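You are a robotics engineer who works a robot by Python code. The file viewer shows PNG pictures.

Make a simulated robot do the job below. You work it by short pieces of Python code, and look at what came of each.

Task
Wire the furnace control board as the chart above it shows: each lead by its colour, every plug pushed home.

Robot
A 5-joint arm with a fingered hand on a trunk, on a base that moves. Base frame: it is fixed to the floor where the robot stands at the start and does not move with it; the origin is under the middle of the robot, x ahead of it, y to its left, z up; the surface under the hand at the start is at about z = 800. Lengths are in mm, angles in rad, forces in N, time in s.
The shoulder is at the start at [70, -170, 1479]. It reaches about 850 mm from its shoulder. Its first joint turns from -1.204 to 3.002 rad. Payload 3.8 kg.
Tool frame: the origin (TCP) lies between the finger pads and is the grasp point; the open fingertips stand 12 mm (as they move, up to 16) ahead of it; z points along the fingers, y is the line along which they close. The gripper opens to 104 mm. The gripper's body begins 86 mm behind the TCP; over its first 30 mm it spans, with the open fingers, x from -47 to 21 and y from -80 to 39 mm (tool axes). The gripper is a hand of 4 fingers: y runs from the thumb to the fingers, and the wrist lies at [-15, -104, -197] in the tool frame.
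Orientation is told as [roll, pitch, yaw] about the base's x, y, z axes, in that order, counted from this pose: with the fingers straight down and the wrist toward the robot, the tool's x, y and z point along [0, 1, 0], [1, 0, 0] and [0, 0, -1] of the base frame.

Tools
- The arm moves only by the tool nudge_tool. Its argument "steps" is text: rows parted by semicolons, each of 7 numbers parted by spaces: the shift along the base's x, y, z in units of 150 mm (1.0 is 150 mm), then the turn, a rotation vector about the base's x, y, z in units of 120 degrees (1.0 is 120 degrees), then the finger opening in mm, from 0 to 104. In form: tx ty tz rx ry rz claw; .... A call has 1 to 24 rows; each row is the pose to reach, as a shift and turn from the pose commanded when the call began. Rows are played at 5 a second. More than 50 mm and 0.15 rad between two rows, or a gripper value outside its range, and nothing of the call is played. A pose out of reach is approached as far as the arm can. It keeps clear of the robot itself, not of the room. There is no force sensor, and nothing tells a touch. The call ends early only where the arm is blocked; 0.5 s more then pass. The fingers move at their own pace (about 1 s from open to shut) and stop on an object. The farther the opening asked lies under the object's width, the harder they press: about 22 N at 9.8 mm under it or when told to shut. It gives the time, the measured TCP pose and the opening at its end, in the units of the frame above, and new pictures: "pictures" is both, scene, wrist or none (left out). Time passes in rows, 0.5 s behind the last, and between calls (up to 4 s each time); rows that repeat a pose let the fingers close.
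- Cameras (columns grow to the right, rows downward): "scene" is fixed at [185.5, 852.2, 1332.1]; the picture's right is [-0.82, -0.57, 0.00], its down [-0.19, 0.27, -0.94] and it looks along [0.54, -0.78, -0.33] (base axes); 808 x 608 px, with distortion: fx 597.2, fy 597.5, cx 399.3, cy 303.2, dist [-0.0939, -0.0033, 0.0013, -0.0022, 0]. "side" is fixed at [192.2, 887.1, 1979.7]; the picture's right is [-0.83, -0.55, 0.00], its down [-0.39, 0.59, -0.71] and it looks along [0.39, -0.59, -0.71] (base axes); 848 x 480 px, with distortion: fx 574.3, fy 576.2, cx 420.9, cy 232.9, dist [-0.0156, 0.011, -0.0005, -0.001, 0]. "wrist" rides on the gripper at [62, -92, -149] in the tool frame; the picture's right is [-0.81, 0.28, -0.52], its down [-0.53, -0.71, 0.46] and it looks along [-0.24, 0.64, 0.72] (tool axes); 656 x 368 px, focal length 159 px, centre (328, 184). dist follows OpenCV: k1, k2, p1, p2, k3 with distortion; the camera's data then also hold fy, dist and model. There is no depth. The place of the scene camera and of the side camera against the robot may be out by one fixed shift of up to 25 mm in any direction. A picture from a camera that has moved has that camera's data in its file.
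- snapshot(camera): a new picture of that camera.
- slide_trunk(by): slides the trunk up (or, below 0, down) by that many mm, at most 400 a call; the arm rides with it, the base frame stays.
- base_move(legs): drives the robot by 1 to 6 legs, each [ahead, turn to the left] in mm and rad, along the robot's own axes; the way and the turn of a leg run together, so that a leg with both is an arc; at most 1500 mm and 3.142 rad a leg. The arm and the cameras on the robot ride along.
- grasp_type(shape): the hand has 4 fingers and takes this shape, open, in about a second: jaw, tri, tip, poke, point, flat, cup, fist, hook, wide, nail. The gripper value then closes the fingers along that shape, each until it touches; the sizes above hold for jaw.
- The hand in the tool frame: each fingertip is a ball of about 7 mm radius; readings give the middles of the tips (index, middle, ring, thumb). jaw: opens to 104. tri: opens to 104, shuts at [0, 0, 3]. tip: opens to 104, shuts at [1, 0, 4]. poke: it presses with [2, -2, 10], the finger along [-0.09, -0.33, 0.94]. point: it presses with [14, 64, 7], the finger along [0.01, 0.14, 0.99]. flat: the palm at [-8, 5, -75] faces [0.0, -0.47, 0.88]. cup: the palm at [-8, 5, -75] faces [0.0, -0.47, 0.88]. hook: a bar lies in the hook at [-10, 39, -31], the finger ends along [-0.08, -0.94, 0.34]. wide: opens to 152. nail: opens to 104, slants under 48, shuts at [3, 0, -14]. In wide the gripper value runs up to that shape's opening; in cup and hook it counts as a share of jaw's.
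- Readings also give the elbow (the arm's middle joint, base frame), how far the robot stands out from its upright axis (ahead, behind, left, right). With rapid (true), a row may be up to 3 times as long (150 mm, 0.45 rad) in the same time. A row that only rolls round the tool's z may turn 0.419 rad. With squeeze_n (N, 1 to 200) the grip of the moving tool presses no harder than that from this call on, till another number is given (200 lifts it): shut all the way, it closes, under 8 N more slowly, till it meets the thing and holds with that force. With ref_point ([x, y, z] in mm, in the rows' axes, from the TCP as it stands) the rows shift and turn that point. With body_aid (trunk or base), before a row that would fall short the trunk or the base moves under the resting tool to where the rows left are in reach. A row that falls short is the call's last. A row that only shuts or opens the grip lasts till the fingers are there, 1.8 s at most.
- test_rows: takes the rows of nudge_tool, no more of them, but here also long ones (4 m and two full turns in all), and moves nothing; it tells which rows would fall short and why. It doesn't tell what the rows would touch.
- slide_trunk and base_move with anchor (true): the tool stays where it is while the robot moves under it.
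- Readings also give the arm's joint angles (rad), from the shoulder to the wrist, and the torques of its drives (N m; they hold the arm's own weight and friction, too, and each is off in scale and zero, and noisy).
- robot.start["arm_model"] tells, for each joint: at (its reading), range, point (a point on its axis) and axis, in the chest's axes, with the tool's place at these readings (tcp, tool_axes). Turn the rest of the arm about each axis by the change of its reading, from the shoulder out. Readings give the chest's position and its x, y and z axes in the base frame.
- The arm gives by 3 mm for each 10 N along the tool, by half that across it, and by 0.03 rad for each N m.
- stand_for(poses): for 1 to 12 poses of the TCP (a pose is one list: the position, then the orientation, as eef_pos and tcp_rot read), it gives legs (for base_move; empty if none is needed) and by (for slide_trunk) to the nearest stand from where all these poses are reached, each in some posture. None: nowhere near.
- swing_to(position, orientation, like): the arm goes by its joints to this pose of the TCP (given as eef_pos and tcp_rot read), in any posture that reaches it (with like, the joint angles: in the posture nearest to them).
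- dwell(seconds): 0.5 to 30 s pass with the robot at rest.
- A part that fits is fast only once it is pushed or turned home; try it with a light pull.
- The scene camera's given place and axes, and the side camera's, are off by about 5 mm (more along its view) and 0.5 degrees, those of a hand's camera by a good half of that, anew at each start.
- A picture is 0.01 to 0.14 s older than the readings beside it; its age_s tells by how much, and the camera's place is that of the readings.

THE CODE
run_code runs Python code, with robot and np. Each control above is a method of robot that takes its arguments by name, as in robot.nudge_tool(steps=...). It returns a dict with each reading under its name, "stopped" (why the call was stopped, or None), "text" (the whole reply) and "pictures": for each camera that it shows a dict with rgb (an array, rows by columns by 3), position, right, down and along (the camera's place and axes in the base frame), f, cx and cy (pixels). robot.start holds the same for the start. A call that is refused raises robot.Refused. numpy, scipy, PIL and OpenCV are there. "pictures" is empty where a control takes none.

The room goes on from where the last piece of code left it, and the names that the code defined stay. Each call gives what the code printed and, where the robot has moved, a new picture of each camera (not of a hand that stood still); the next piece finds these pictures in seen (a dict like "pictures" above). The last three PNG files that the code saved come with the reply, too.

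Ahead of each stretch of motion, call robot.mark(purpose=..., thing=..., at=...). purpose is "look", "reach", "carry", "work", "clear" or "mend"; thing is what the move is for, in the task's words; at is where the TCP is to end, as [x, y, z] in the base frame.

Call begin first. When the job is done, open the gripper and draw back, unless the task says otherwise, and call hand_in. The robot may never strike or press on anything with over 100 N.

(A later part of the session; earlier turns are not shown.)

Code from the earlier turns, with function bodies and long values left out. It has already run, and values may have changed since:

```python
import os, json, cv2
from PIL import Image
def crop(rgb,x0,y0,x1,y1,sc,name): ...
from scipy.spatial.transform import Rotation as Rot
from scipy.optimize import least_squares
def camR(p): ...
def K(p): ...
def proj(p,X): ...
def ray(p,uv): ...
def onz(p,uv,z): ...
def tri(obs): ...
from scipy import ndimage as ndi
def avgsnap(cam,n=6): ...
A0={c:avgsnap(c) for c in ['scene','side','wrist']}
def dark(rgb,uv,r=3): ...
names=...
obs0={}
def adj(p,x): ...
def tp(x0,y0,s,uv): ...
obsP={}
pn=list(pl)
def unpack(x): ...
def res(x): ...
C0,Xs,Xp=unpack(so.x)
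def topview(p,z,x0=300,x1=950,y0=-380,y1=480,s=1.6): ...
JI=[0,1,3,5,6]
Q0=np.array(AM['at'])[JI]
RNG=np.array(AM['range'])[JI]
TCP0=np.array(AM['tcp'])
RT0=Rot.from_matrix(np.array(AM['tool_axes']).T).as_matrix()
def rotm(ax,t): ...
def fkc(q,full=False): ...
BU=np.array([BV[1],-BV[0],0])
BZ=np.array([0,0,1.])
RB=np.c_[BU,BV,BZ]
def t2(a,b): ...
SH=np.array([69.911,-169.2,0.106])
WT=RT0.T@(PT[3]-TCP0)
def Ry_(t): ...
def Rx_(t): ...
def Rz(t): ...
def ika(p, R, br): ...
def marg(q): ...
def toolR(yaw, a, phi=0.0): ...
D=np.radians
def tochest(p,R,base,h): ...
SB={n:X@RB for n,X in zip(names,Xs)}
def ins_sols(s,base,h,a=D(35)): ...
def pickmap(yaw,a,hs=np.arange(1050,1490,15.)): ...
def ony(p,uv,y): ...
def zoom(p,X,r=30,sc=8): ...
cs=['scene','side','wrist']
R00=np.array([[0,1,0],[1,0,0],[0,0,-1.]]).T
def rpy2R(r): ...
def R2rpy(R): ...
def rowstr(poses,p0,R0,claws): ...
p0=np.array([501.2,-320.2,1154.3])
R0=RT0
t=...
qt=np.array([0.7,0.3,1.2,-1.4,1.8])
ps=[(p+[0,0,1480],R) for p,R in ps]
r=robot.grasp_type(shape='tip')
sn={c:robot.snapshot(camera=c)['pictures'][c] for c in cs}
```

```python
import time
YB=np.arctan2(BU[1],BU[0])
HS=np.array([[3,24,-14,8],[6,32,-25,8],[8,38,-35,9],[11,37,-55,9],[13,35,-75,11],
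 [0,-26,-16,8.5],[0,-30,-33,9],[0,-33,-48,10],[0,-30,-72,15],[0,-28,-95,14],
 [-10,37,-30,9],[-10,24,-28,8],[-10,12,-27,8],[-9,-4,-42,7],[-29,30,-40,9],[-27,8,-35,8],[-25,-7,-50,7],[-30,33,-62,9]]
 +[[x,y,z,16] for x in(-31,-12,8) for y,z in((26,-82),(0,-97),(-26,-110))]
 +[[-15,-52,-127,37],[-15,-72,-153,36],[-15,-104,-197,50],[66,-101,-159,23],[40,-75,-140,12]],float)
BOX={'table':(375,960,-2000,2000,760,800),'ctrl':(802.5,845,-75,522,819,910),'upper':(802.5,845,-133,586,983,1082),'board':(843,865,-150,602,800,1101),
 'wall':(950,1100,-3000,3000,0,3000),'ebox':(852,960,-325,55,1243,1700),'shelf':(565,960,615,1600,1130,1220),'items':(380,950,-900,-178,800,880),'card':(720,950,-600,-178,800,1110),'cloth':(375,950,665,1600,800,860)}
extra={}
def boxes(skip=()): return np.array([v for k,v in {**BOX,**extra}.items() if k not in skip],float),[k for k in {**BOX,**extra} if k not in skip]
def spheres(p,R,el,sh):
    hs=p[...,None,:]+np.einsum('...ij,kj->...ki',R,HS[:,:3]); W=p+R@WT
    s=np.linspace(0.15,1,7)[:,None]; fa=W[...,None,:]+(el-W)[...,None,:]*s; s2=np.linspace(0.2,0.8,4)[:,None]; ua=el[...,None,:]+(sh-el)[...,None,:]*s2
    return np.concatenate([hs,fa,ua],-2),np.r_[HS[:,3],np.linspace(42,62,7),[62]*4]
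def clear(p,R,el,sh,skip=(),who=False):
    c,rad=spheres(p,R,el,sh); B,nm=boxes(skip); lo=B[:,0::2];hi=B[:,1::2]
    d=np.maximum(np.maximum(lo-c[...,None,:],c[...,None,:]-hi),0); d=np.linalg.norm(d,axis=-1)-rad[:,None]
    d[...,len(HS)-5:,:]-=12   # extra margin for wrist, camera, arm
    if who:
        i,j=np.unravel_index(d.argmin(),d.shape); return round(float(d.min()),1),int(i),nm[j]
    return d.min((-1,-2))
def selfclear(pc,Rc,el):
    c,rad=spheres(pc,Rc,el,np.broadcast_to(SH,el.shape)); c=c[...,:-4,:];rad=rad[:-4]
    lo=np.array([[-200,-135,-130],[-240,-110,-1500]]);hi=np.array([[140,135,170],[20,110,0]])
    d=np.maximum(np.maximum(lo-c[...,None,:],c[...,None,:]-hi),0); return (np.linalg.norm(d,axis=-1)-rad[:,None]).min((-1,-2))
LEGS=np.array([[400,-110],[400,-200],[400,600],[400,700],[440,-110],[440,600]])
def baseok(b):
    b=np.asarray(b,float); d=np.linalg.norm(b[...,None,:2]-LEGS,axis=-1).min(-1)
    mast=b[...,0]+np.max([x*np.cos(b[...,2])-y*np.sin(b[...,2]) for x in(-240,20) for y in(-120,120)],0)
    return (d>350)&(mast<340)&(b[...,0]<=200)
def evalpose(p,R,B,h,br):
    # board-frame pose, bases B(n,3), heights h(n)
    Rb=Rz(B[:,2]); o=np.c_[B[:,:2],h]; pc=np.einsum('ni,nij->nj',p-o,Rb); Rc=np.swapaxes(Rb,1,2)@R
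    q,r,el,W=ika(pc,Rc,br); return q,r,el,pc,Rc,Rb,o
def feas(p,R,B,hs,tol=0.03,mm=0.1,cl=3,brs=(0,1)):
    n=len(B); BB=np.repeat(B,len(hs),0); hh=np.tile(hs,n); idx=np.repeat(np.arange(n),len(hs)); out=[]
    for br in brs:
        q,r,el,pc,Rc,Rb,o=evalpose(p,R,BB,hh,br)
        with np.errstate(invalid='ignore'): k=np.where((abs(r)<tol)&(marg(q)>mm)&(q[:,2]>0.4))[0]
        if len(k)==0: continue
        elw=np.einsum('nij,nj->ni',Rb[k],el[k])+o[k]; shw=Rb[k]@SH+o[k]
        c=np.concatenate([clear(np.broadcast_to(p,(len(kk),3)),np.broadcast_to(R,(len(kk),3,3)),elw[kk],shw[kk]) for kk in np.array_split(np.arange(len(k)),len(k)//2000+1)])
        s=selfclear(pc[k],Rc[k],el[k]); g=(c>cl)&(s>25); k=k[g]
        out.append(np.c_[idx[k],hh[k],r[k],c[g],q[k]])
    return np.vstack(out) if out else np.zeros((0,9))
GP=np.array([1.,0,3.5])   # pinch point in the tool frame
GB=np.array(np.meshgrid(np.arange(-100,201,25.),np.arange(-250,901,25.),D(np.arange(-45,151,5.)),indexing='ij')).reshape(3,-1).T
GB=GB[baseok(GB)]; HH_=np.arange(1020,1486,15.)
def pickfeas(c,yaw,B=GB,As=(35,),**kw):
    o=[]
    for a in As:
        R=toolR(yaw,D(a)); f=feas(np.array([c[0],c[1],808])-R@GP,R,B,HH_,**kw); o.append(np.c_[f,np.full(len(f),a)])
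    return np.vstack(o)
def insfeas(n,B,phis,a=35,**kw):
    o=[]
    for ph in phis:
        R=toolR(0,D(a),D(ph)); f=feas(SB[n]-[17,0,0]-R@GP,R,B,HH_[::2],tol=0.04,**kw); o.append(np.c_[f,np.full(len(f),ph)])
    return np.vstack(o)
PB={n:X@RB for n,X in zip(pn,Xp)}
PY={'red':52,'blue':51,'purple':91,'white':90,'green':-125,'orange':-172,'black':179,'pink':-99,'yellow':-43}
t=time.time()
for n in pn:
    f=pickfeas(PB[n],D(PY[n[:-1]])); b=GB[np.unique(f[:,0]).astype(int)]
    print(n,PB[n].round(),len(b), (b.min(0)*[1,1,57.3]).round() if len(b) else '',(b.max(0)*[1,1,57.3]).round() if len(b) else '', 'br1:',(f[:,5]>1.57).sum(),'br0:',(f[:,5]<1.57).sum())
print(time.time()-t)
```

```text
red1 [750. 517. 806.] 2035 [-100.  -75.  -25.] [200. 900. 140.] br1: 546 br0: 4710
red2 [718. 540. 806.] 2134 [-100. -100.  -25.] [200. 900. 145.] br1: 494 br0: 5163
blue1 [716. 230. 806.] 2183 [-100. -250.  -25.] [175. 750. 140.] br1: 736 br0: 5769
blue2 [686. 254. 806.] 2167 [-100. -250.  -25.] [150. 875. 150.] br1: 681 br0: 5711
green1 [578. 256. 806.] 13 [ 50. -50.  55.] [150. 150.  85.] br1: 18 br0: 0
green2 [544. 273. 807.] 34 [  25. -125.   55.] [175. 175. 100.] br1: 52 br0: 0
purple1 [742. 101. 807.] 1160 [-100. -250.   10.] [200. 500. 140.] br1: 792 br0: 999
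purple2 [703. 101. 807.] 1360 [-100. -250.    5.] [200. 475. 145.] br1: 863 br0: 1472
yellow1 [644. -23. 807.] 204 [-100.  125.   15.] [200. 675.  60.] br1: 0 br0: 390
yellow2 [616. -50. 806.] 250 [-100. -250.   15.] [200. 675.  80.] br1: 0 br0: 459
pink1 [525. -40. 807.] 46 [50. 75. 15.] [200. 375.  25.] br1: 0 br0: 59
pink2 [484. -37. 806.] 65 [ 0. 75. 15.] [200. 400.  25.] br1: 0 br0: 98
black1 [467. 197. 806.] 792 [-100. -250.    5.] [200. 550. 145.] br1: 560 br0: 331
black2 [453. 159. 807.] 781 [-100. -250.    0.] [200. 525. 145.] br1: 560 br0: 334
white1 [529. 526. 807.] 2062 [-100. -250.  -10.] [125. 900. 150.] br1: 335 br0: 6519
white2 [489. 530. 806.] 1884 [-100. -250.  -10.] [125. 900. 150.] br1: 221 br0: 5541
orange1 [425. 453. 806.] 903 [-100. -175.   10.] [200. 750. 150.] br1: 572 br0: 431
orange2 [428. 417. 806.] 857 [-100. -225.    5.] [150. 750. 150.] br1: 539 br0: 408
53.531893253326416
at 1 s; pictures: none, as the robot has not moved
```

```python
GBs=GB[(GB[:,1]>=200)&(GB[:,2]<D(70))]
f1=pickfeas(PB['red1'],D(52),GBs,As=(35,),brs=(0,)); f2=pickfeas(PB['red2'],D(52),GBs,brs=(0,))
k=np.intersect1d(f1[:,0],f2[:,0]).astype(int); B=GBs[k]
i1=insfeas('C_POWER',B,range(10,56,5),brs=(0,)); i2=insfeas('T_POWER',B,range(35,71,5),brs=(0,))
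kk=np.intersect1d(i1[:,0],i2[:,0]).astype(int); print(len(k),len(kk))
def rg(f,i,c): 
    g=f[f[:,0]==i]; return '%d-%d'%(g[:,c].min(),g[:,c].max())
for j in kk:
    print((B[j]*[1,1,57.3]).round(),'pick1',rg(f1,k[j],1),'pick2',rg(f2,k[j],1),'ins1',rg(i1,j,1),rg(i1,j,9),'ins2',rg(i2,j,1),rg(i2,j,9),rg(i2,j,3))
```

```text
25 ins1 1110-1380 15-25 ins2 1170-1440 35-35 5-5
[-25. 375.  55.] pick1 1200-1215 pick2 1140-1170 ins1 1110-1350 10-20 ins2 1440-1470 35-35 5-5
[-25. 400.  50.] pick1 1170-1200 pick2 1125-1155 ins1 1080-1380 15-25 ins2 1170-1470 35-35 5-5
[-25. 425.  50.] pick1 1215-1245 pick2 1170-1200 ins1 1080-1350 10-20 ins2 1470-1470 35-35 5-5
[-25. 450.  45.] pick1 1200-1230 pick2 1140-1185 ins1 1080-1380 15-25 ins2 1170-1470 35-35 5-5
[-25. 475.  40.] pick1 1185-1230 pick2 1140-1170 ins1 1230-1380 20-25 ins2 1170-1440 35-35 5-5
[-25. 475.  45.] pick1 1230-1275 pick2 1185-1215 ins1 1080-1350 10-20 ins2 1470-1470 35-35 5-5
[-25. 500.  35.] pick1 1170-1230 pick2 1140-1155 ins1 1050-1380 20-30 ins2 1140-1470 35-40 5-17
[-25. 500.  40.] pick1 1230-1275 pick2 1185-1215 ins1 1050-1380 15-25 ins2 1170-1470 35-35 5-5
[-25. 525.  30.] pick1 1170-1230 pick2 1140-1140 ins1 1020-1350 25-30 ins2 1110-1470 40-40 17-17
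[-25. 525.  35.] pick1 1230-1275 pick2 1170-1215 ins1 1020-1350 20-25 ins2 1170-1470 35-35 5-5
[-25. 550.  25.] pick1 1155-1245 pick2 1125-1140 ins1 1050-1320 25-30 ins2 1110-1470 40-40 17-17
[-25. 550.  30.] pick1 1230-1290 pick2 1155-1215 ins1 1050-1350 20-25 ins2 1170-1410 35-35 5-5
[-25. 550.  35.] pick1 1275-1335 pick2 1215-1260 ins1 1020-1320 15-20 ins2 1440-1470 35-35 5-5
[-25. 575.  20.] pick1 1140-1260 pick2 1125-1140 ins1 1020-1320 30-30 ins2 1020-1440 40-45 17-17
[-25. 575.  25.] pick1 1230-1320 pick2 1155-1230 ins1 1020-1290 25-25 ins2 1080-1470 40-40 17-17
[-25. 575.  30.] pick1 1290-1350 pick2 1230-1275 ins1 1020-1350 20-25 ins2 1140-1470 35-35 5-5
[-25. 600.  15.] pick1 1140-1305 pick2 1125-1155 ins1 1020-1290 30-30 ins2 1020-1320 40-45 17-17
[-25. 600.  20.] pick1 1245-1335 pick2 1155-1260 ins1 1050-1320 25-30 ins2 1020-1440 40-45 17-17
[-25. 600.  25.] pick1 1305-1350 pick2 1230-1305 ins1 1050-1320 20-25 ins2 1140-1440 35-35 5-5
[-25. 600.  30.] pick1 1335-1365 pick2 1275-1335 ins1 1050-1350 15-25 ins2 1470-1470 35-35 5-5
[-25. 625.  10.] pick1 1155-1305 pick2 1110-1185 ins1 1080-1200 30-30 ins2 1020-1170 45-45 17-17
[-25. 625.  15.] pick1 1275-1320 pick2 1155-1305 ins1 1020-1290 30-30 ins2 1020-1440 40-45 17-17
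[-25. 625.  20.] pick1 1335-1335 pick2 1245-1350 ins1 1020-1290 25-25 ins2 1050-1380 35-40 5-17
[-25. 650.   5.] pick1 1185-1290 pick2 1095-1335 ins1 1020-1200 35-35 ins2 1050-1350 45-45 17-17
[  0. 275.  65.] pick1 1155-1185 pick2 1110-1125 ins1 1170-1410 10-25 ins2 1440-1470 35-35 5-5
[  0. 325.  60.] pick1 1170-1200 pick2 1110-1140 ins1 1170-1410 10-25 ins2 1470-1470 35-35 5-5
[  0. 375.  55.] pick1 1185-1215 pick2 1140-1155 ins1 1170-1410 10-25 ins2 1470-1470 35-35 5-5
[  0. 400.  50.] pick1 1170-1200 pick2 1140-1140 ins1 1230-1410 15-25 ins2 1410-1470 35-35 5-5
[  0. 450.  45.] pick1 1185-1215 pick2 1140-1170 ins1 1200-1410 15-25 ins2 1440-1470 35-35 5-5
[  0. 475.  40.] pick1 1185-1215 pick2 1155-1155 ins1 1110-1380 15-25 ins2 1230-1470 35-35 5-5
[  0. 500.  40.] pick1 1215-1260 pick2 1170-1200 ins1 1200-1410 15-25 ins2 1470-1470 35-35 5-5
[  0. 525.  35.] pick1 1215-1260 pick2 1155-1200 ins1 1080-1380 15-25 ins2 1200-1470 35-35 5-5
[  0. 550.  30.] pick1 1215-1275 pick2 1155-1200 ins1 1050-1380 20-25 ins2 1200-1440 35-35 5-5
[  0. 550.  35.] pick1 1260-1305 pick2 1215-1245 ins1 1200-1410 15-25 ins2 1470-1470 35-35 5-5
[  0. 575.  25.] pick1 1230-1305 pick2 1155-1215 ins1 1080-1380 20-30 ins2 1230-1470 35-40 5-17
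[  0. 575.  30.] pick1 1275-1335 pick2 1215-1260 ins1 1050-1380 15-25 ins2 1410-1470 35-35 5-5
[  0. 600.  15.] pick1 1140-1290 pick2 1140-1140 ins1 1020-1320 30-30 ins2 1200-1380 40-40 17-17
[  0. 600.  20.] pick1 1245-1350 pick2 1155-1230 ins1 1020-1350 25-30 ins2 1140-1470 40-40 17-17
[  0. 600.  25.] pick1 1290-1380 pick2 1215-1290 ins1 1050-1380 20-25 ins2 1170-1470 35-35 5-5
[  0. 625.  10.] pick1 1155-1335 pick2 1125-1170 ins1 1020-1290 30-30 ins2 1020-1440 45-45 17-17
[  0. 625.  15.] pick1 1275-1350 pick2 1155-1290 ins1 1050-1320 25-30 ins2 1110-1470 40-40 17-17
[  0. 625.  20.] pick1 1320-1365 pick2 1245-1335 ins1 1080-1350 20-25 ins2 1170-1410 35-35 5-5
[  0. 625.  25.] pick1 1350-1380 pick2 1275-1350 ins1 1050-1380 15-25 ins2 1440-1470 35-35 5-5
[  0. 650.   5.] pick1 1200-1320 pick2 1125-1305 ins1 1080-1200 30-30 ins2 1020-1410 45-45 17-17
[  0. 650.  10.] pick1 1320-1335 pick2 1170-1380 ins1 1020-1290 30-30 ins2 1020-1440 40-45 17-17
[  0. 675.  -5.] pick1 1080-1275 pick2 1260-1320 ins1 1020-1170 35-35 ins2 1050-1350 45-45 17-17
[ 25. 275.  65.] pick1 1155-1170 pick2 1110-1110 ins1 1230-1440 10-25 ins2 1440-1470 35-35 5-5
[ 25. 325.  60.] pick1 1170-1185 pick2 1125-1125 ins1 1230-1440 10-25 ins2 1470-1470 35-35 5-5
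[ 25. 375.  55.] pick1 1185-1200 pick2 1125-1140 ins1 1230-1440 10-25 ins2 1470-1470 35-35 5-5
[ 25. 450.  45.] pick1 1185-1215 pick2 1155-1155 ins1 1170-1440 10-25 ins2 1440-1470 35-35 5-5
[ 25. 500.  40.] pick1 1215-1245 pick2 1155-1185 ins1 1140-1440 10-25 ins2 1470-1470 35-35 5-5
[ 25. 525.  35.] pick1 1215-1245 pick2 1155-1185 ins1 1110-1410 15-25 ins2 1410-1470 35-35 5-5
[ 25. 550.  30.] pick1 1215-1260 pick2 1155-1185 ins1 1230-1380 20-25 ins2 1230-1440 35-35 5-5
[ 25. 575.  25.] pick1 1215-1290 pick2 1155-1200 ins1 1080-1410 20-30 ins2 1230-1470 35-40 5-17
[ 25. 575.  30.] pick1 1260-1320 pick2 1200-1245 ins1 1080-1410 15-25 ins2 1440-1470 35-35 5-5
[ 25. 600.  20.] pick1 1230-1335 pick2 1155-1215 ins1 1230-1380 25-30 ins2 1410-1470 40-40 17-17
[ 25. 600.  25.] pick1 1275-1350 pick2 1215-1260 ins1 1110-1410 15-25 ins2 1230-1470 35-35 5-5
[ 25. 625.  10.] pick1 1155-1365 pick2 1140-1155 ins1 1020-1350 30-30 ins2 1470-1470 45-45 17-17
[ 25. 625.  15.] pick1 1260-1380 pick2 1155-1260 ins1 1050-1380 25-30 ins2 1170-1470 40-40 17-17
[ 25. 625.  20.] pick1 1305-1395 pick2 1230-1305 ins1 1050-1380 20-25 ins2 1200-1440 35-35 5-5
[ 25. 625.  25.] pick1 1335-1410 pick2 1260-1320 ins1 1050-1410 15-25 ins2 1470-1470 35-35 5-5
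[ 25. 650.   5.] pick1 1200-1350 pick2 1140-1275 ins1 1020-1290 30-30 ins2 1110-1470 45-45 17-17
[ 25. 650.  10.] pick1 1320-1365 pick2 1170-1365 ins1 1080-1350 25-30 ins2 1140-1470 40-40 17-17
[ 25. 650.  15.] pick1 1365-1380 pick2 1260-1395 ins1 1230-1350 25-25 ins2 1230-1470 35-40 5-17
[ 25. 650.  20.] pick1 1380-1395 pick2 1290-1395 ins1 1230-1380 20-25 ins2 1410-1470 35-35 5-5
[ 25. 675.  -5.] pick1 1110-1320 pick2 1260-1350 ins1 1020-1260 35-35 ins2 1020-1410 45-45 17-17
[ 25. 700. -15.] pick1 1080-1260 pick2 1245-1320 ins1 1020-1020 35-35 ins2 1080-1200 45-45 17-17
[ 25. 700. -10.] pick1 1080-1215 pick2 1155-1335 ins1 1020-1170 35-35 ins2 1020-1380 40-45 17-17
[ 50. 500.  40.] pick1 1200-1230 pick2 1155-1170 ins1 1170-1440 10-25 ins2 1470-1470 35-35 5-5
[ 50. 525.  35.] pick1 1200-1230 pick2 1170-1170 ins1 1200-1470 15-30 ins2 1410-1470 35-35 5-5
[ 50. 550.  30.] pick1 1200-1245 pick2 1170-1170 ins1 1110-1410 15-25 ins2 1260-1440 35-35 5-5
[ 50. 575.  25.] pick1 1215-1260 pick2 1170-1185 ins1 1170-1440 20-30 ins2 1260-1470 35-40 5-17
[ 50. 575.  30.] pick1 1245-1290 pick2 1185-1230 ins1 1200-1440 15-25 ins2 1440-1470 35-35 5-5
[ 50. 625.  15.] pick1 1260-1395 pick2 1155-1245 ins1 1170-1410 25-30 ins2 1230-1470 40-40 17-17
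[ 50. 625.  20.] pick1 1290-1410 pick2 1215-1290 ins1 1170-1410 20-25 ins2 1260-1440 35-35 5-5
[ 50. 625.  25.] pick1 1320-1395 pick2 1245-1305 ins1 1200-1440 15-25 ins2 1470-1470 35-35 5-5
[ 50. 650.   5.] pick1 1215-1380 pick2 1155-1245 ins1 1050-1350 30-30 ins2 1170-1470 45-45 17-17
[ 50. 650.  10.] pick1 1305-1395 pick2 1170-1335 ins1 1080-1380 25-30 ins2 1200-1470 40-40 17-17
[ 50. 650.  15.] pick1 1350-1410 pick2 1245-1365 ins1 1080-1380 20-25 ins2 1230-1380 35-35 5-5
[ 50. 650.  20.] pick1 1365-1425 pick2 1275-1365 ins1 1080-1410 15-25 ins2 1440-1470 35-35 5-5
[ 50. 675.  -5.] pick1 1125-1350 pick2 1245-1380 ins1 1020-1290 35-35 ins2 1080-1470 45-45 17-17
[ 50. 725. -20.] pick1 1080-1215 pick2 1185-1320 ins1 1020-1140 35-35 ins2 1290-1290 50-50 17-17
[ 50. 725. -15.] pick1 1095-1110 pick2 1110-1275 ins1 1020-1200 35-35 ins2 1020-1410 40-45 17-17
at 1 s; pictures: none, as the robot has not moved
```

```python
from scipy.interpolate import PchipInterpolator
ST={}; LOG=[]; VIEWS=[]
def upd(r):
    ST['r']=r; ST['q']=np.array(r['joint angles'])[JI]
    ST['Rch']=RB.T@Rot.from_matrix(np.array(r['chest axes']).T).as_matrix(); ST['och']=np.array(r['chest position'])@RB
    ST['p']=np.array(r['eef_pos'])@RB; ST['R']=RB.T@rpy2R(r['tcp_rot']); ST['tips']=np.array(r['fingertips'])
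    ST['base']=np.r_[ST['och'][:2],np.arctan2(ST['Rch'][1,0],ST['Rch'][0,0])]; ST['h']=ST['och'][2]
    LOG.append({k:v for k,v in r.items() if k not in('pictures','text')})
upd(r); CMD={'p':TCP0.copy(),'R':RT0.copy(),'q':Q0.copy(),'claw':103.}
def c2w(p,R): return ST['och']+ST['Rch']@p,ST['Rch']@R
def w2c(p,R): return ST['Rch'].T@(p-ST['och']),ST['Rch'].T@R
def rv(R): return Rot.from_matrix(R).as_rotvec()
def status():
    pw,Rw=c2w(CMD['p'],CMD['R']); r=ST['r']
    print('t',r['clock'],'stop',r['stopped'],'| tcp',ST['p'].round(1),'meas-cmd',(ST['p']-pw).round(1),rv(ST['R']@Rw.T).round(3),'open',r['opening'],'| base',(ST['base']*[1,1,57.296]).round(1),'h',round(ST['h'],1),'| q',ST['q'],'dq',(ST['q']-CMD['q']).round(3))
def qrows(qw,vmax=42.,wmax=0.135,ease=True):
    qw=np.array(qw,float)
    def seg(a,b):
        pa,Ra=fkc(a);pb,Rb=fkc(b); return max(np.linalg.norm(pa-pb)/vmax,np.linalg.norm(rv(Ra@Rb.T))/wmax,np.abs(a-b).max()/0.16,1e-4)
    s=np.r_[0,np.cumsum([seg(a,b) for a,b in zip(qw[:-1],qw[1:])])]; f=PchipInterpolator(s,qw)
    ss=np.linspace(0,s[-1],80); qq=f(ss); L=np.r_[0,np.cumsum([seg(a,b) for a,b in zip(qq[:-1],qq[1:])])]
    n=max(1,int(np.ceil(L[-1]+(1.0 if ease and L[-1]>2 else 0)))); w=np.ones(n)
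    if ease and n>3: w[0]=0.6;w[-1]=0.45
    return f(np.interp(np.cumsum(w)/w.sum()*L[-1],L,ss))
def qclear(q,base=None,h=None,skip=()):
    if base is None: base=ST['base']
    if h is None: h=ST['h']
    p,R,pts,_=fkc(q,True); Rb=Rz(base[2]); o=np.array([base[0],base[1],h])
    return clear(o+Rb@p,Rb@R,o+Rb@pts[2],o+Rb@SH,skip,True),round(float(selfclear(p,R,pts[2])))
def mkrows(qs,claws):
    Rw=RB@ST['Rch']; ps=[fkc(q) for q in qs]
    return rowstr([(Rw@p,Rw@R) for p,R in ps],Rw@CMD['p'],Rw@CMD['R'],claws)
def play(qs,claws=None,check=True,**kw):
    qs=np.atleast_2d(qs); claws=np.broadcast_to(CMD['claw'] if claws is None else claws,len(qs)).astype(float)
    n=int(np.ceil(len(qs)/24))
    for idx in np.array_split(np.arange(len(qs)),n):
        s=mkrows(qs[idx],claws[idx])
        if check:
            t=robot.test_rows(steps=s)['text']
            if not t.startswith('every'): raise RuntimeError(t)
        r=robot.nudge_tool(steps=s,**kw); upd(r)
        CMD['q']=qs[idx[-1]].copy(); CMD['p'],CMD['R']=fkc(CMD['q']); CMD['claw']=claws[idx[-1]]
        if r['stopped']: status(); raise RuntimeError(r['text'])
    status(); return r
def trunk(by,**kw):
    r=robot.slide_trunk(by=float(by),**kw); upd(r); status(); return r
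def drive(legs,**kw):
    r=robot.base_move(legs=[[float(a),float(b)] for a,b in legs],**kw); upd(r); status(); return r
def mark(purpose,thing,pB): robot.mark(purpose=purpose,thing=thing,at=[round(float(x),1) for x in RB@np.array(pB,float)])
def legpath(b,legs,n=12):
    out=[np.array(b,float)]
    for d,t in legs:
        b=out[-1]; s=np.linspace(0,1,n+1)[1:]; th=b[2]+t*s
        if abs(t)<1e-6: x=b[0]+d*s*np.cos(b[2]);y=b[1]+d*s*np.sin(b[2])
        else: x=b[0]+d/t*(np.sin(th)-np.sin(b[2]));y=b[1]-d/t*(np.cos(th)-np.cos(b[2]))
        out+=list(np.c_[x,y,th])
    return np.array(out)
def sweep(path,q,h):
    p,R,pts,_=fkc(q,True); Rb=Rz(path[:,2]); o=np.c_[path[:,:2],np.full(len(path),h)]
    return clear(o+Rb@p,Rb@R,o+Rb@pts[2],o+Rb@SH),o+Rb@p
def arc_to(b,xy):
    d=Rz(-b[2])[:2,:2]@(np.array(xy)-b[:2]); sg=1 if d[0]>=0 else -1; t=2*np.arctan2(d[1]*sg,d[0]*sg); c=np.linalg.norm(d)
    return [sg*c*(1 if abs(t)<1e-6 else (t/2)/np.sin(t/2)),t]
def baseplans(b0,b1):
    b0=np.array(b0,float);b1=np.array(b1,float); out=[]
    for t0 in np.r_[0,D(np.arange(-130,131,5.))]:
        b=b0+[0,0,t0]; l=arc_to(b,b1[:2]); t2=b1[2]-b[2]-l[1]
        out.append([x for x in ([0,t0],l,[0,t2]) if abs(x[0])>1 or abs(x[1])>0.004])
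    for d in np.r_[np.arange(-600,601,50.)]:
        for t0 in D(np.arange(-120,121,15.)):
            if d==0: continue
            def f(x):
                b=legpath(b0,[[d,x[0]]],1)[-1]; return [b[2]+arc_to(b,b1[:2])[1]-b1[2]]
            s=least_squares(f,[t0],max_nfev=12)
            if s.cost<1e-8 and abs(s.x[0])<2.5:
                b=legpath(b0,[[d,s.x[0]]],1)[-1]; L=[[d,s.x[0]],arc_to(b,b1[:2])]
                if not any(len(o)==2 and np.allclose(o,L,atol=.02) for o in out[-3:]): out.append(L)
    return out
def legcost(L): return sum(np.hypot(a,330*t)+120 for a,t in L)
def baseplan(b0,b1,q,h,cl=25,ok=None):
    for L in sorted(baseplans(b0,b1),key=legcost):
        if any(abs(a)>1500 or abs(t)>3.1 for a,t in L): continue
        path=legpath(b0,L)
        if not baseok(path).all() or path[:,0].min()<-200: continue
        c,tp_=sweep(path,q,h)
        if c.min()>cl and (ok is None or ok(tp_)): return L,c.min(),path
    return None
def solve_pick(c,yaw,base,h,q0,a0=35,z=807.5,freeh=False,wa=1.,wy=2.,wp=4.,wh=30.):
    Rb=Rz(base[2])
    def f(x):
        p,R=fkc(x[:5]); hh=h+(x[5] if freeh else 0); p=np.array([base[0],base[1],hh])+Rb@p; R=Rb@R
        y=R[:,1]; ph=np.arcsin(y[2]); yw=np.arctan2(y[0],-y[1]); d=np.array([np.cos(yw),np.sin(yw),0]); a=np.arctan2(d@R[:,2],d@R[:,0])
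        f.o=(np.degrees([a,(yw-yaw+np.pi)%(2*np.pi)-np.pi,-ph]),hh)
        return np.r_[(p+R@GP-[c[0],c[1],z])*20,(f.o[0]-[a0,0,0])*[wa,wy,wp],x[5]/wh]
    s=least_squares(f,np.r_[q0,0],bounds=(np.r_[RNG[:,0]+.02,1020-h],np.r_[RNG[:,1]-.02,1486-h])); r=f(s.x)
    return s.x[:5],f.o[1],f.o[0].round(1),round(float(np.linalg.norm(r[:3])/20),2)
b1=np.array([0,600,D(18)])
q,h,e,er=solve_pick(PB['red1'],D(52),b1,1240,[0.8,0.3,0.9,-1,1.5],freeh=True); print(q,h,e,er,qclear(q,b1,h))
q,h,e,er=solve_pick(PB['red2'],D(52),b1,1240,[0.8,0.3,0.9,-1,1.5],freeh=True); print(q,h,e,er,qclear(q,b1,h))
qT=np.array([-0.05,0.45,1.95,-1.45,1.55]); print(fkc(qT)[0],qclear(qT))
L,c,path=baseplan(ST['base'],b1,qT,1480); print(L,c,path[:,0].min(),path[:,0].max())
qs=qrows([Q0,qT]); print(len(qs),min(qclear(q)[0] for q in qs),min(qclear(q)[1] for q in qs)); print(robot.test_rows(steps=mkrows(qs,40))['text'])
print(np.array([fkc(q)[0] for q in qs]).round()[::3].tolist())
```

```text
[ 0.457  0.267  1.166 -0.808  1.174] 1254.491039201781 [34.7 -0.2 -0. ] 0.0 ((14.4, 5, 'table'), 158)
[ 0.383  0.257  1.508 -1.062  1.194] 1191.5684857976414 [35.9  0.5  0.1] 0.0 ((14.2, 15, 'table'), 156)
[ 470.562 -332.493 -439.872] ((153.0, 2, 'card'), 155)
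[[0, np.float64(-1.8325957145940461)], [np.float64(-600.5770991888496), np.float64(0.009229563451839487)], [0, np.float64(1.879399318439238)]] 101.5959928131839 -6.410649788790579e-12 1.0034728609748784
15 (127.0, 10, 'card') 155
every row is in reach
fingertips at the last pose, as now bent (base frame): [[490.0, -387.0, 1029.0], [448.0, -341.0, 1074.0], [430.0, -344.0, 1076.0], [454.0, -276.0, 1045.0]]
[[508.0, -339.0, -316.0], [517.0, -432.0, -282.0], [488.0, -501.0, -295.0], [457.0, -490.0, -363.0], [461.0, -390.0, -427.0]]
at 1 s; pictures: scene, wrist, side
```

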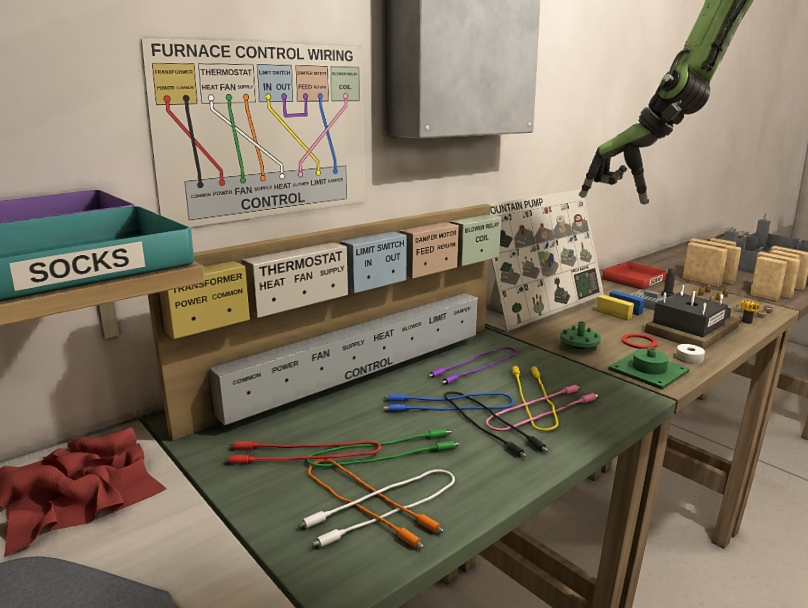

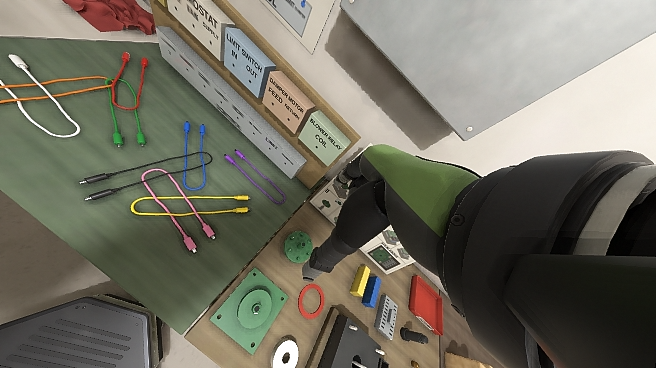

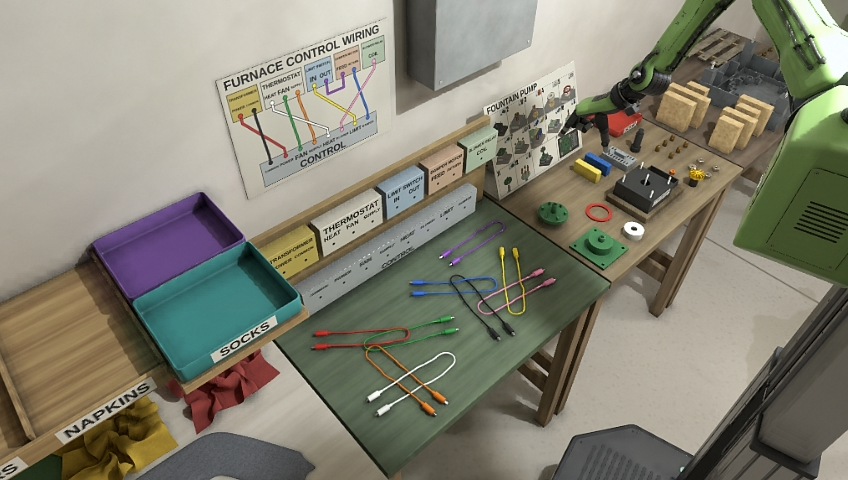

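```python
qT=np.array([-0.1,0.42,2.2,-1.4,1.3]); print(fkc(qT)[0],qclear(qT),qclear(qT,h=1255))
for L in ([[0,D(75.2)],[600,0],[0,D(-72)]],):
    path=legpath(ST['base'],L); c,tp_=sweep(path,qT,1255); print(c.min(),path[-1],tp_[::4].round().tolist())
def keepview(r=None,tag=''):
    p=avgsnap('wrist',3); VIEWS.append({'pic':p,'p':ST['p'].copy(),'R':ST['R'].copy(),'q':ST['q'].copy(),'och':ST['och'].copy(),'Rch':ST['Rch'].copy(),'tips':ST['tips'].copy(),'tag':tag}); return VIEWS[-1]
keepview(tag='start')
qs=qrows([Q0,qT]); print(len(qs),min(qclear(q)[0] for q in qs))
if c.min()>25:
    mark('reach','red lead plug',PB['red1'])
    play(qs,np.linspace(103,30,len(qs))); keepview(tag='tuck'); print(ST['tips'])
    trunk(-225); keepview(tag='tuck low')
    drive([[0,D(75.2)]]); keepview(tag='turned')
```

```text
[ 472.463 -275.997 -373.851] ((162.6, 2, 'card'), 142) ((12.2, 0, 'items'), 142)
12.221835965665992 [  0.675 599.425   0.314] [[528.0, -147.0, 881.0], [540.0, 90.0, 881.0], [451.0, 310.0, 881.0], [277.0, 472.0, 881.0], [277.0, 672.0, 881.0], [277.0, 872.0, 881.0], [277.0, 1072.0, 881.0], [445.0, 919.0, 881.0], [536.0, 710.0, 881.0], [535.0, 483.0, 881.0]]
14 (129.4, 10, 'card')
at 1 s; pictures: none, as the robot has not moved
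```

```python
qT=np.array([0.12,0.4,2.33,-1.65,1.3]); print(fkc(qT)[0],qclear(qT),qclear(qT,h=1255))
path=legpath(ST['base'],[[0,D(75.2)],[600,0],[0,D(-72)]]); c,tp_=sweep(path,qT,1255); print(c.min())
qs=qrows([Q0,qT]); print(len(qs),min(qclear(q)[0] for q in qs))
if c.min()>25:
    mark('reach','red lead plug',PB['red1'])
    play(qs,np.linspace(103,30,len(qs))); keepview(tag='tuck'); print(ST['tips'])
    trunk(-225); keepview(tag='tuck low')
    drive([[0,D(75.2)]]); keepview(tag='turned')
```

```text
[ 503.805 -264.443 -272.368] ((182.8, 0, 'card'), 137) ((102.0, 37, 'items'), 137)
27.83690656593842
15 (130.2, 10, 'card')
t 4.4 stop None | tcp [ 554.3 -127.5 1205.2] meas-cmd [-0.8  0.3 -2.4] [-0.002 -0.002  0.004] open 29.0 | base [ 0.5 -0.8 14.8] h 1480.0 | q [ 0.117  0.401  2.334 -1.649  1.299] dq [-0.003  0.001  0.004  0.001 -0.001]
[[  0.6  18.7   3.7]
 [-10.1  -4.7 -47.7]
 [-24.5  -7.2 -55.8]
 [  0.7 -22.7   2.9]]
t 7.5 stop None | tcp [ 553.5 -128.1  982.1] meas-cmd [-1.3 -0.6  1.4] [-0.002 -0.002  0.004] open 29.1 | base [ 0.2 -0.5 14.8] h 1253.0 | q [ 0.119  0.401  2.335 -1.651  1.299] dq [-0.001  0.001  0.005 -0.001 -0.001]
t 11.1 stop None | tcp [258.1 506.2 981.1] meas-cmd [-0.4 -0.6  0.6] [-0.001 -0.001  0.001] open 29.1 | base [ 0.4 -0.2 90.7] h 1252.9 | q [ 0.119  0.401  2.334 -1.649  1.299] dq [-0.001  0.001  0.004  0.001 -0.001]
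at 11 s; pictures: scene, wrist, side
```

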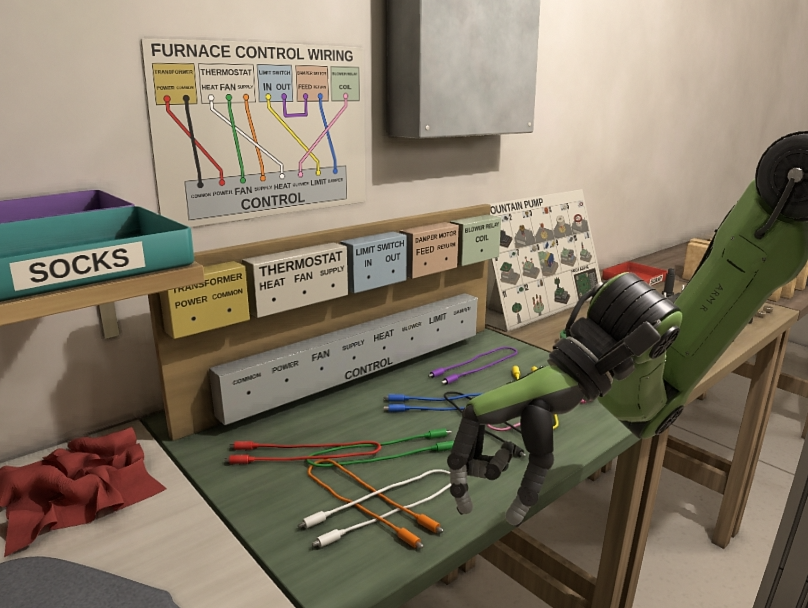

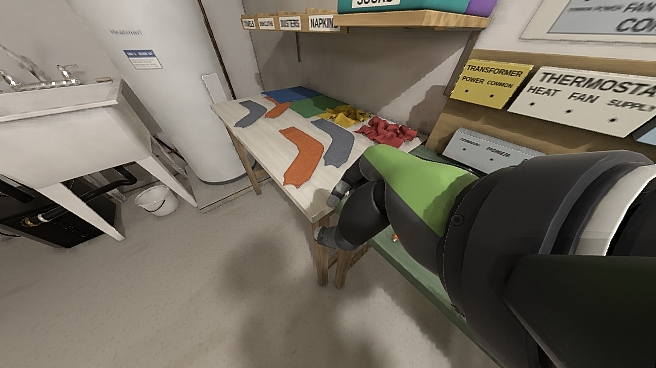

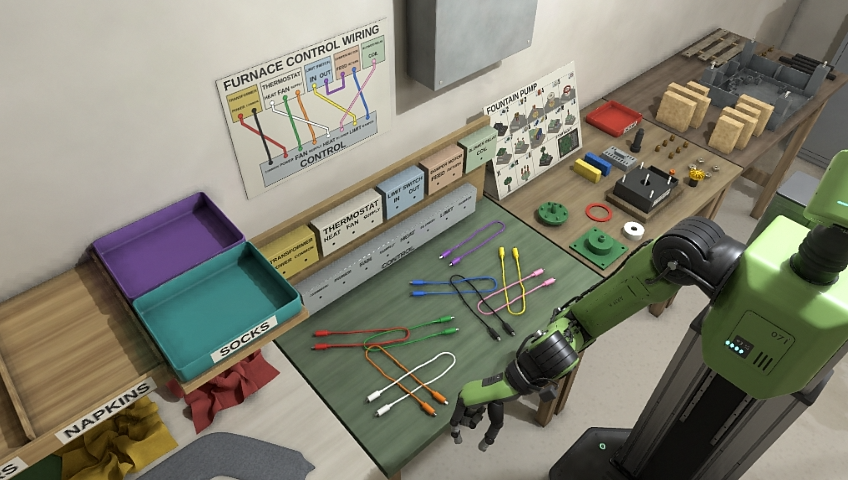

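```python
w=seen['wrist']; print((onz(w,[(122,238),(160,212),(200,207),(320,286),(338,288)],0)@RB).round())
L=[[600,D(-1.4)],[0,D(18-90.7+1.4)]]; path=legpath(ST['base'],L); c,tp_=sweep(path,qT,ST['h']); print(c.min(),path[-1])
drive(L); keepview(tag='red stand')
```

```text
[[-606. 1834.    0.]
 [-374. 1945.    0.]
 [-106. 1790.    0.]
 [ 327.  643.    0.]
 [ 405.  564.    0.]]
25.88012702825712 [  0.274 599.772   0.314]
t 17.5 stop None | tcp [560.5 482.9 981.1] meas-cmd [-1.1  0.3 -0.3] [-0.004  0.     0.   ] open 29.1 | base [  4.1 596.2  16.2] h 1253.8 | q [ 0.115  0.401  2.334 -1.648  1.3  ] dq [-0.005  0.001  0.004  0.002  0.   ]
at 17 s; pictures: scene, wrist, side
```

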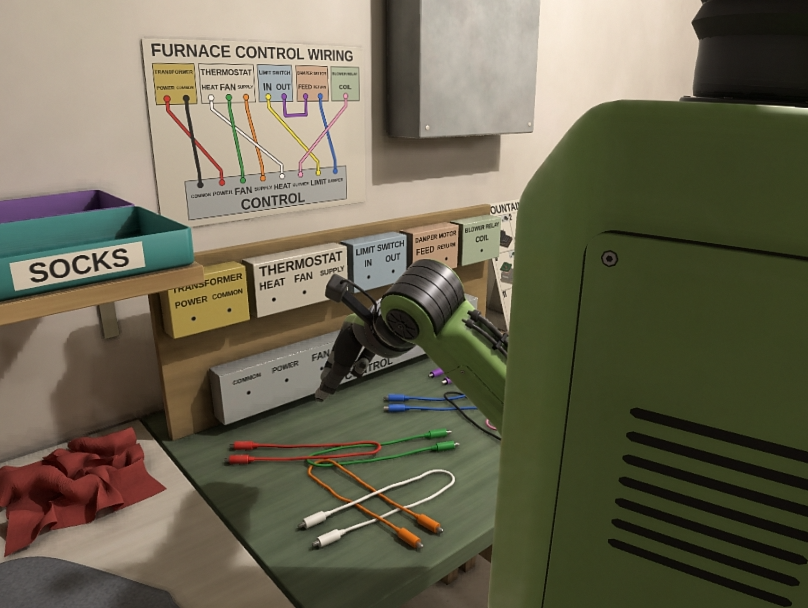

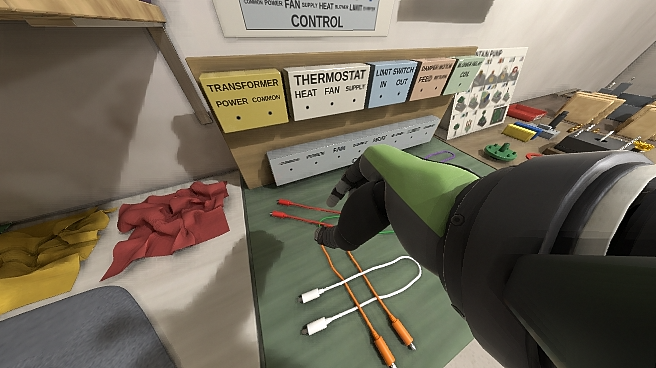

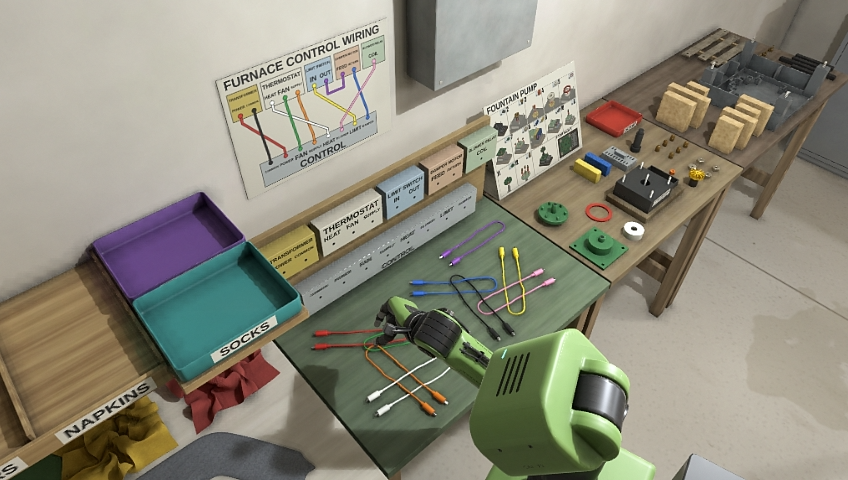

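```python
def toB(p):
    q=dict(p)
    for k in('position','right','down','along'): q[k]=np.array(p[k],float)@RB
    return q
for V in VIEWS:
    p=toB(V['pic']); print(V['tag'],V['R'].T@(p['position']-V['p']),(V['R'].T@camR(p).T).T[2])
HE0p=np.mean([V['R'].T@(toB(V['pic'])['position']-V['p']) for V in VIEWS],0)
HE0R=Rot.from_matrix([V['R'].T@camR(toB(V['pic'])).T for V in VIEWS]).mean().as_matrix()
HE=np.zeros(6)
def wcam(V,he=None,dx=np.zeros(6)):
    he=HE if he is None else he
    R=Rot.from_rotvec(dx[3:]).as_matrix()@V['R']; p=V['p']+dx[:3]
    Rc=R@Rot.from_rotvec(he[3:6]).as_matrix()@HE0R
    return {'position':p+R@(HE0p+he[:3]),'right':Rc[:,0],'down':Rc[:,1],'along':Rc[:,2],'f':158.6*(1+FS[0]),'cx':327.5,'cy':183.5,'rgb':V['pic']['rgb']}
FS=[0.]
HANDPOLY=np.array([(308,222),(322,200),(326,190),(352,152),(372,138),(470,160),(500,150),(656,140),(656,368),(490,368),(440,290),(385,240),(345,256),(316,250)],np.int32)
def holefit(rgb,uv,J,rs=4):
    # J: 2x2 px per mm (v,z). fit a blurred dark disc of radius 3 mm
    g=rgb.astype(float).mean(2); rad=np.linalg.svd(J)[1]*3; r=int(np.ceil(rad[0]+2.2)); u0,v0=int(round(uv[0])),int(round(uv[1]))
    if min(u0,v0)<r+rs+1 or u0>g.shape[1]-r-rs-2 or v0>g.shape[0]-r-rs-2: return None
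    sg=max(0.6,rad.mean()*0.6); sub=g[v0-r-rs:v0+r+rs+1,u0-r-rs:u0+r+rs+1]
    w=(ndi.gaussian_filter(sub,sg)-ndi.gaussian_filter(sub,sg*2))[r:-r,r:-r]; j,i=np.unravel_index(w.argmin(),w.shape); u0+=i-rs;v0+=j-rs
    w=g[v0-r:v0+r+1,u0-r:u0+r+1]; yy,xx=np.mgrid[-r:r+1,-r:r+1]; Ji=np.linalg.inv(J)
    def dist(c):
        d=np.stack([xx-c[0],yy-c[1]],-1); m=np.linalg.norm(d@Ji.T,axis=-1)+1e-6; n=np.linalg.norm(d,axis=-1)+1e-6
        return n*(1-c[2]/m)
    M=dist([0.01,0.01,3])<2.2
    def f(c):
        m=1/(1+np.exp(np.clip(dist(c)/0.3,-30,30))); A=np.c_[np.ones(M.sum()),m[M]]; k=np.linalg.lstsq(A,w[M],rcond=None)[0]; f.k=k
        return np.r_[A@k-w[M],(c[2]-2.9)*30]
    s=least_squares(f,[0.02,0.02,2.9],loss='soft_l1',f_scale=10); rr=f(s.x)
    return np.array([u0+s.x[0],v0+s.x[1]]),-f.k[1]/f.k[0],np.sqrt((rr[:-1]**2).mean())/abs(f.k[1]),s.x[2],f.k[0]
USED=set()
def detect(cam,rs=4,mask=True,verbose=False):
    o={}
    for n in names:
        X=SB[n]
        if n in USED or (X-cam['position'])@cam['along']<30: continue
        uv=proj(cam,[X,X+[0,1,0],X+[0,0,1]]); J=(uv[1:]-uv[0]).T
        if mask and cv2.pointPolygonTest(HANDPOLY,tuple(map(float,uv[0])),True)>-3: continue
        if np.linalg.svd(J)[1][1]<0.13: continue
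        h=holefit(cam['rgb'],uv[0],J,rs)
        if verbose and h: print(n,(h[0]-uv[0]).round(2),np.round(h[1:],2))
        if h and h[1]>0.35 and h[2]<0.2 and h[4]>55: o[n]=h[0]
    return o
ims=[]
for V in VIEWS:
    V['obs']=detect(wcam(V),3); c=wcam(V); print(V['tag'],{n:(V['obs'][n]-proj(c,SB[n])[0]).round(1).tolist() for n in V['obs']})
```

```text
start [  61.806  -93.859 -148.513] [-0.244  0.645  0.724]
tuck [  62.267  -93.361 -150.667] [-0.246  0.644  0.725]
tuck low [  62.666  -93.017 -148.717] [-0.244  0.645  0.724]
turned [  63.004  -93.209 -147.964] [-0.242  0.645  0.724]
red stand [  60.973  -93.569 -150.451] [-0.241  0.644  0.726]
start {'TH_FAN': [0.3, 1.1], 'TH_SUPPLY': [0.3, 1.0], 'L_IN': [0.4, 0.8], 'L_OUT': [0.4, 0.8], 'D_FEED': [0.5, 0.7], 'D_RETURN': [0.5, 0.6], 'B_COIL': [0.6, 0.5], 'C_POWER': [0.7, 0.9], 'C_FAN': [0.4, 1.0], 'C_SUPPLY': [0.4, 0.8], 'C_HEAT': [0.5, 0.8], 'C_BLOWER': [0.5, 0.8], 'C_LIMIT': [0.6, 0.7], 'C_DAMPER': [0.5, 0.5]}
tuck {'TH_HEAT': [0.7, 2.1], 'TH_FAN': [0.6, 2.0], 'TH_SUPPLY': [0.7, 1.7], 'L_IN': [0.6, 1.4], 'L_OUT': [0.6, 1.2], 'D_FEED': [0.6, 1.0], 'D_RETURN': [0.4, 0.9], 'B_COIL': [0.4, 0.6], 'C_POWER': [1.2, 1.4], 'C_FAN': [1.0, 1.2], 'C_SUPPLY': [1.1, 0.9], 'C_HEAT': [0.8, 0.9], 'C_BLOWER': [0.7, 0.9], 'C_LIMIT': [0.7, 0.5], 'C_DAMPER': [0.5, 0.6]}
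tuck low {'L_OUT': [0.5, 1.8], 'D_FEED': [0.8, 1.3], 'D_RETURN': [0.6, 1.1], 'B_COIL': [0.8, 0.7], 'C_FAN': [1.4, 2.0], 'C_SUPPLY': [1.1, 1.8], 'C_HEAT': [1.2, 1.4], 'C_BLOWER': [1.1, 1.1], 'C_LIMIT': [1.1, 0.9], 'C_DAMPER': [0.9, 0.7]}
turned {'T_POWER': [0.1, -0.6], 'T_COMMON': [0.2, -0.7], 'TH_HEAT': [0.4, -0.9], 'TH_FAN': [0.6, -1.0], 'TH_SUPPLY': [0.8, -1.2], 'C_COMMON': [0.4, -0.5]}
red stand {'T_POWER': [-0.8, 0.4], 'T_COMMON': [-0.7, 0.2], 'TH_HEAT': [-0.6, -0.1], 'TH_FAN': [-0.5, -0.2], 'TH_SUPPLY': [-0.4, -0.3], 'L_IN': [-0.2, -0.5], 'L_OUT': [-0.1, -0.7], 'D_FEED': [0.0, -0.8], 'D_RETURN': [0.2, -0.9], 'B_COIL': [0.4, -1.0], 'C_COMMON': [-0.2, 0.2], 'C_POWER': [-0.2, 0.1], 'C_FAN': [-0.0, -0.1], 'C_LIMIT': [0.3, -0.5], 'C_DAMPER': [0.3, -0.5]}
at 17 s; pictures: none, as the robot has not moved
```

```python
def wcam(V,he=None,dx=np.zeros(6)):
    he=HE if he is None else he
    p=toB(V['pic']); R0_=Rot.from_matrix(camR(p).T).as_matrix()
    Rc=Rot.from_rotvec(dx[3:]).as_matrix()@R0_@Rot.from_rotvec(he[3:6]).as_matrix()
    return {'position':p['position']+dx[:3]+R0_@he[:3],'right':Rc[:,0],'down':Rc[:,1],'along':Rc[:,2],'f':158.6*(1+FS[0]),'cx':327.5,'cy':183.5,'rgb':V['pic']['rgb']}
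AB={c:toB(A0[c]) for c in('scene','side')}
for c in AB: AB[c]['cx']=A0[c]['cx'];AB[c]['cy']=A0[c]['cy']
fo={c:detect(toB(C0[c]),2,mask=False) for c in AB}; print({c:len(fo[c]) for c in fo})
for c in fo:
    for n in names: fo[c].setdefault(n,obs0[n][c])
SB0={n:v.copy() for n,v in SB.items()}
def bundle(views,pitch=True,verbose=True):
    global HE,FC
    nv=len(views)
    def un(x):
        cams={'scene':adj(AB['scene'],np.r_[x[3:6]+x[:3],x[6:9]]),'side':adj(AB['side'],np.r_[x[9:12]+x[:3],x[12:15]])}
        v=x[27:45]; X=np.c_[x[22]+x[23]*(v-236),v,np.r_[[x[24]]*10,[x[25]]*8]]
        return cams,x[15:21],X,x[45:].reshape(nv,6)
    def rs(x):
        cams,he,X,dx=un(x); FS[0]=x[21]; Xd=dict(zip(names,X))
        r=[x[:3]/15,x[3:6]/4,x[6:9]/0.007,x[9:12]/4,x[12:15]/0.007,he[:3]/2.5,he[3:]/0.005,[x[21]/0.001,x[26]],(dx/[.9,.9,.9,.002,.002,.002]).ravel()]
        for c in cams: r.append((proj(cams[c],[Xd[n] for n in fo[c]])-np.array(list(fo[c].values()))).ravel()/0.1)
        for V,d in zip(views,dx):
            if V['obs']: r.append((proj(wcam(V,he,d),[Xd[n] for n in V['obs']])-np.array(list(V['obs'].values()))).ravel()/0.1)
        if pitch: r.append((-np.diff(X[:,1])[[0,2,3,5,7,10,11,12,13,14,15,16]]-([58]*5+[72]*7))/0.05); r.append([(x[24]-x[25]-150)/0.05])
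        return np.concatenate(r)
    x0=np.r_[np.zeros(22),802.6,0,1013,863.6,0,[SB0[n][1] for n in names],np.zeros(6*nv)]
    s=least_squares(rs,x0,x_scale='jac',loss='soft_l1',f_scale=2); rs(s.x); cams,he,X,dx=un(s.x)
    sd=np.sqrt(np.diag(np.linalg.pinv(s.jac.T@s.jac)))
    if verbose: print('cost',round(s.cost),len(s.fun),'he',he,'sd',sd[15:21],'f',round(s.x[21],4),'board',s.x[22:26],sd[22:26],'pitch',(-np.diff(X[:,1])).round(2))
    HE=he; FC=cams
    for n,x in zip(names,X): SB[n]=x
    for V,d in zip(views,dx): V['dx']=d
    return dx
print(bundle(VIEWS,False)); print(bundle(VIEWS,True))
for n in pn: print(n,tri([(FC[k],obsP[n][k]) for k in('scene','side')])[0].round(1),end='; ')
print(SB['T_POWER'],SB['C_POWER'])
```

```text
{'scene': 18, 'side': 18}
cost 24 245 he [-1.424 -0.745 -0.64  -0.    -0.     0.005] sd [0.821 1.184 1.887 0.001 0.001 0.001] f 0.0001 board [ 803.105    0.002 1013.452  863.305] [1.358 0.002 2.16  2.321] pitch [  57.96   78.03   58.06   57.99   78.15   58.     82.07   57.95  105.95 -557.21   72.01   72.12   72.03   71.97   72.04   72.1    72.02]
[[-0.319  0.397  0.701  0.001 -0.     0.   ]
 [ 0.291 -0.029  0.099 -0.    -0.001 -0.   ]
 [-0.035  0.056  0.037  0.     0.001 -0.   ]
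 [-0.187 -0.175  0.117 -0.    -0.    -0.001]
 [ 0.223 -0.195 -1.057  0.     0.     0.001]]
cost 25 258 he [-1.361 -0.857 -0.8    0.    -0.     0.005] sd [0.799 1.129 1.787 0.001 0.001 0.001] f -0.0 board [ 802.841    0.002 1013.911  863.902] [1.07  0.002 1.847 1.85 ] pitch [  57.99   77.95   58.     58.     78.08   58.     82.     57.99  105.86 -556.94   72.     72.01   72.     71.99   72.     72.01   72.  ]
[[-0.325  0.428  0.645  0.001 -0.     0.   ]
 [ 0.251  0.069  0.062 -0.    -0.001  0.   ]
 [-0.017  0.071  0.056  0.001  0.001 -0.   ]
 [-0.157 -0.199  0.144 -0.001 -0.    -0.001]
 [ 0.219 -0.316 -0.998  0.     0.     0.   ]]
red1 [752.1 517.4 805.3]; red2 [719.3 541.2 805.9]; blue1 [717.3 229.3 804.8]; blue2 [687.3 253.8 805.7]; green1 [577.6 256.8 806. ]; green2 [544.5 272.5 805.3]; purple1 [743.9  98.9 804.5]; purple2 [704.5 100.1 806. ]; yellow1 [644.9 -24.5 805.7]; yellow2 [616.2 -50.1 806.3]; pink1 [524.9 -41.7 805.9]; pink2 [482.5 -36.8 806. ]; black1 [466.7 197.3 805.1]; black2 [453.1 159.6 806.6]; white1 [530.1 526.7 804.7]; white2 [489.  531.7 805.6]; orange1 [425.1 454.8 805.3]; orange2 [428.5 417.6 805.1]; [ 803.52   552.801 1013.911] [803.201 403.863 863.902]
at 17 s; pictures: none, as the robot has not moved
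```

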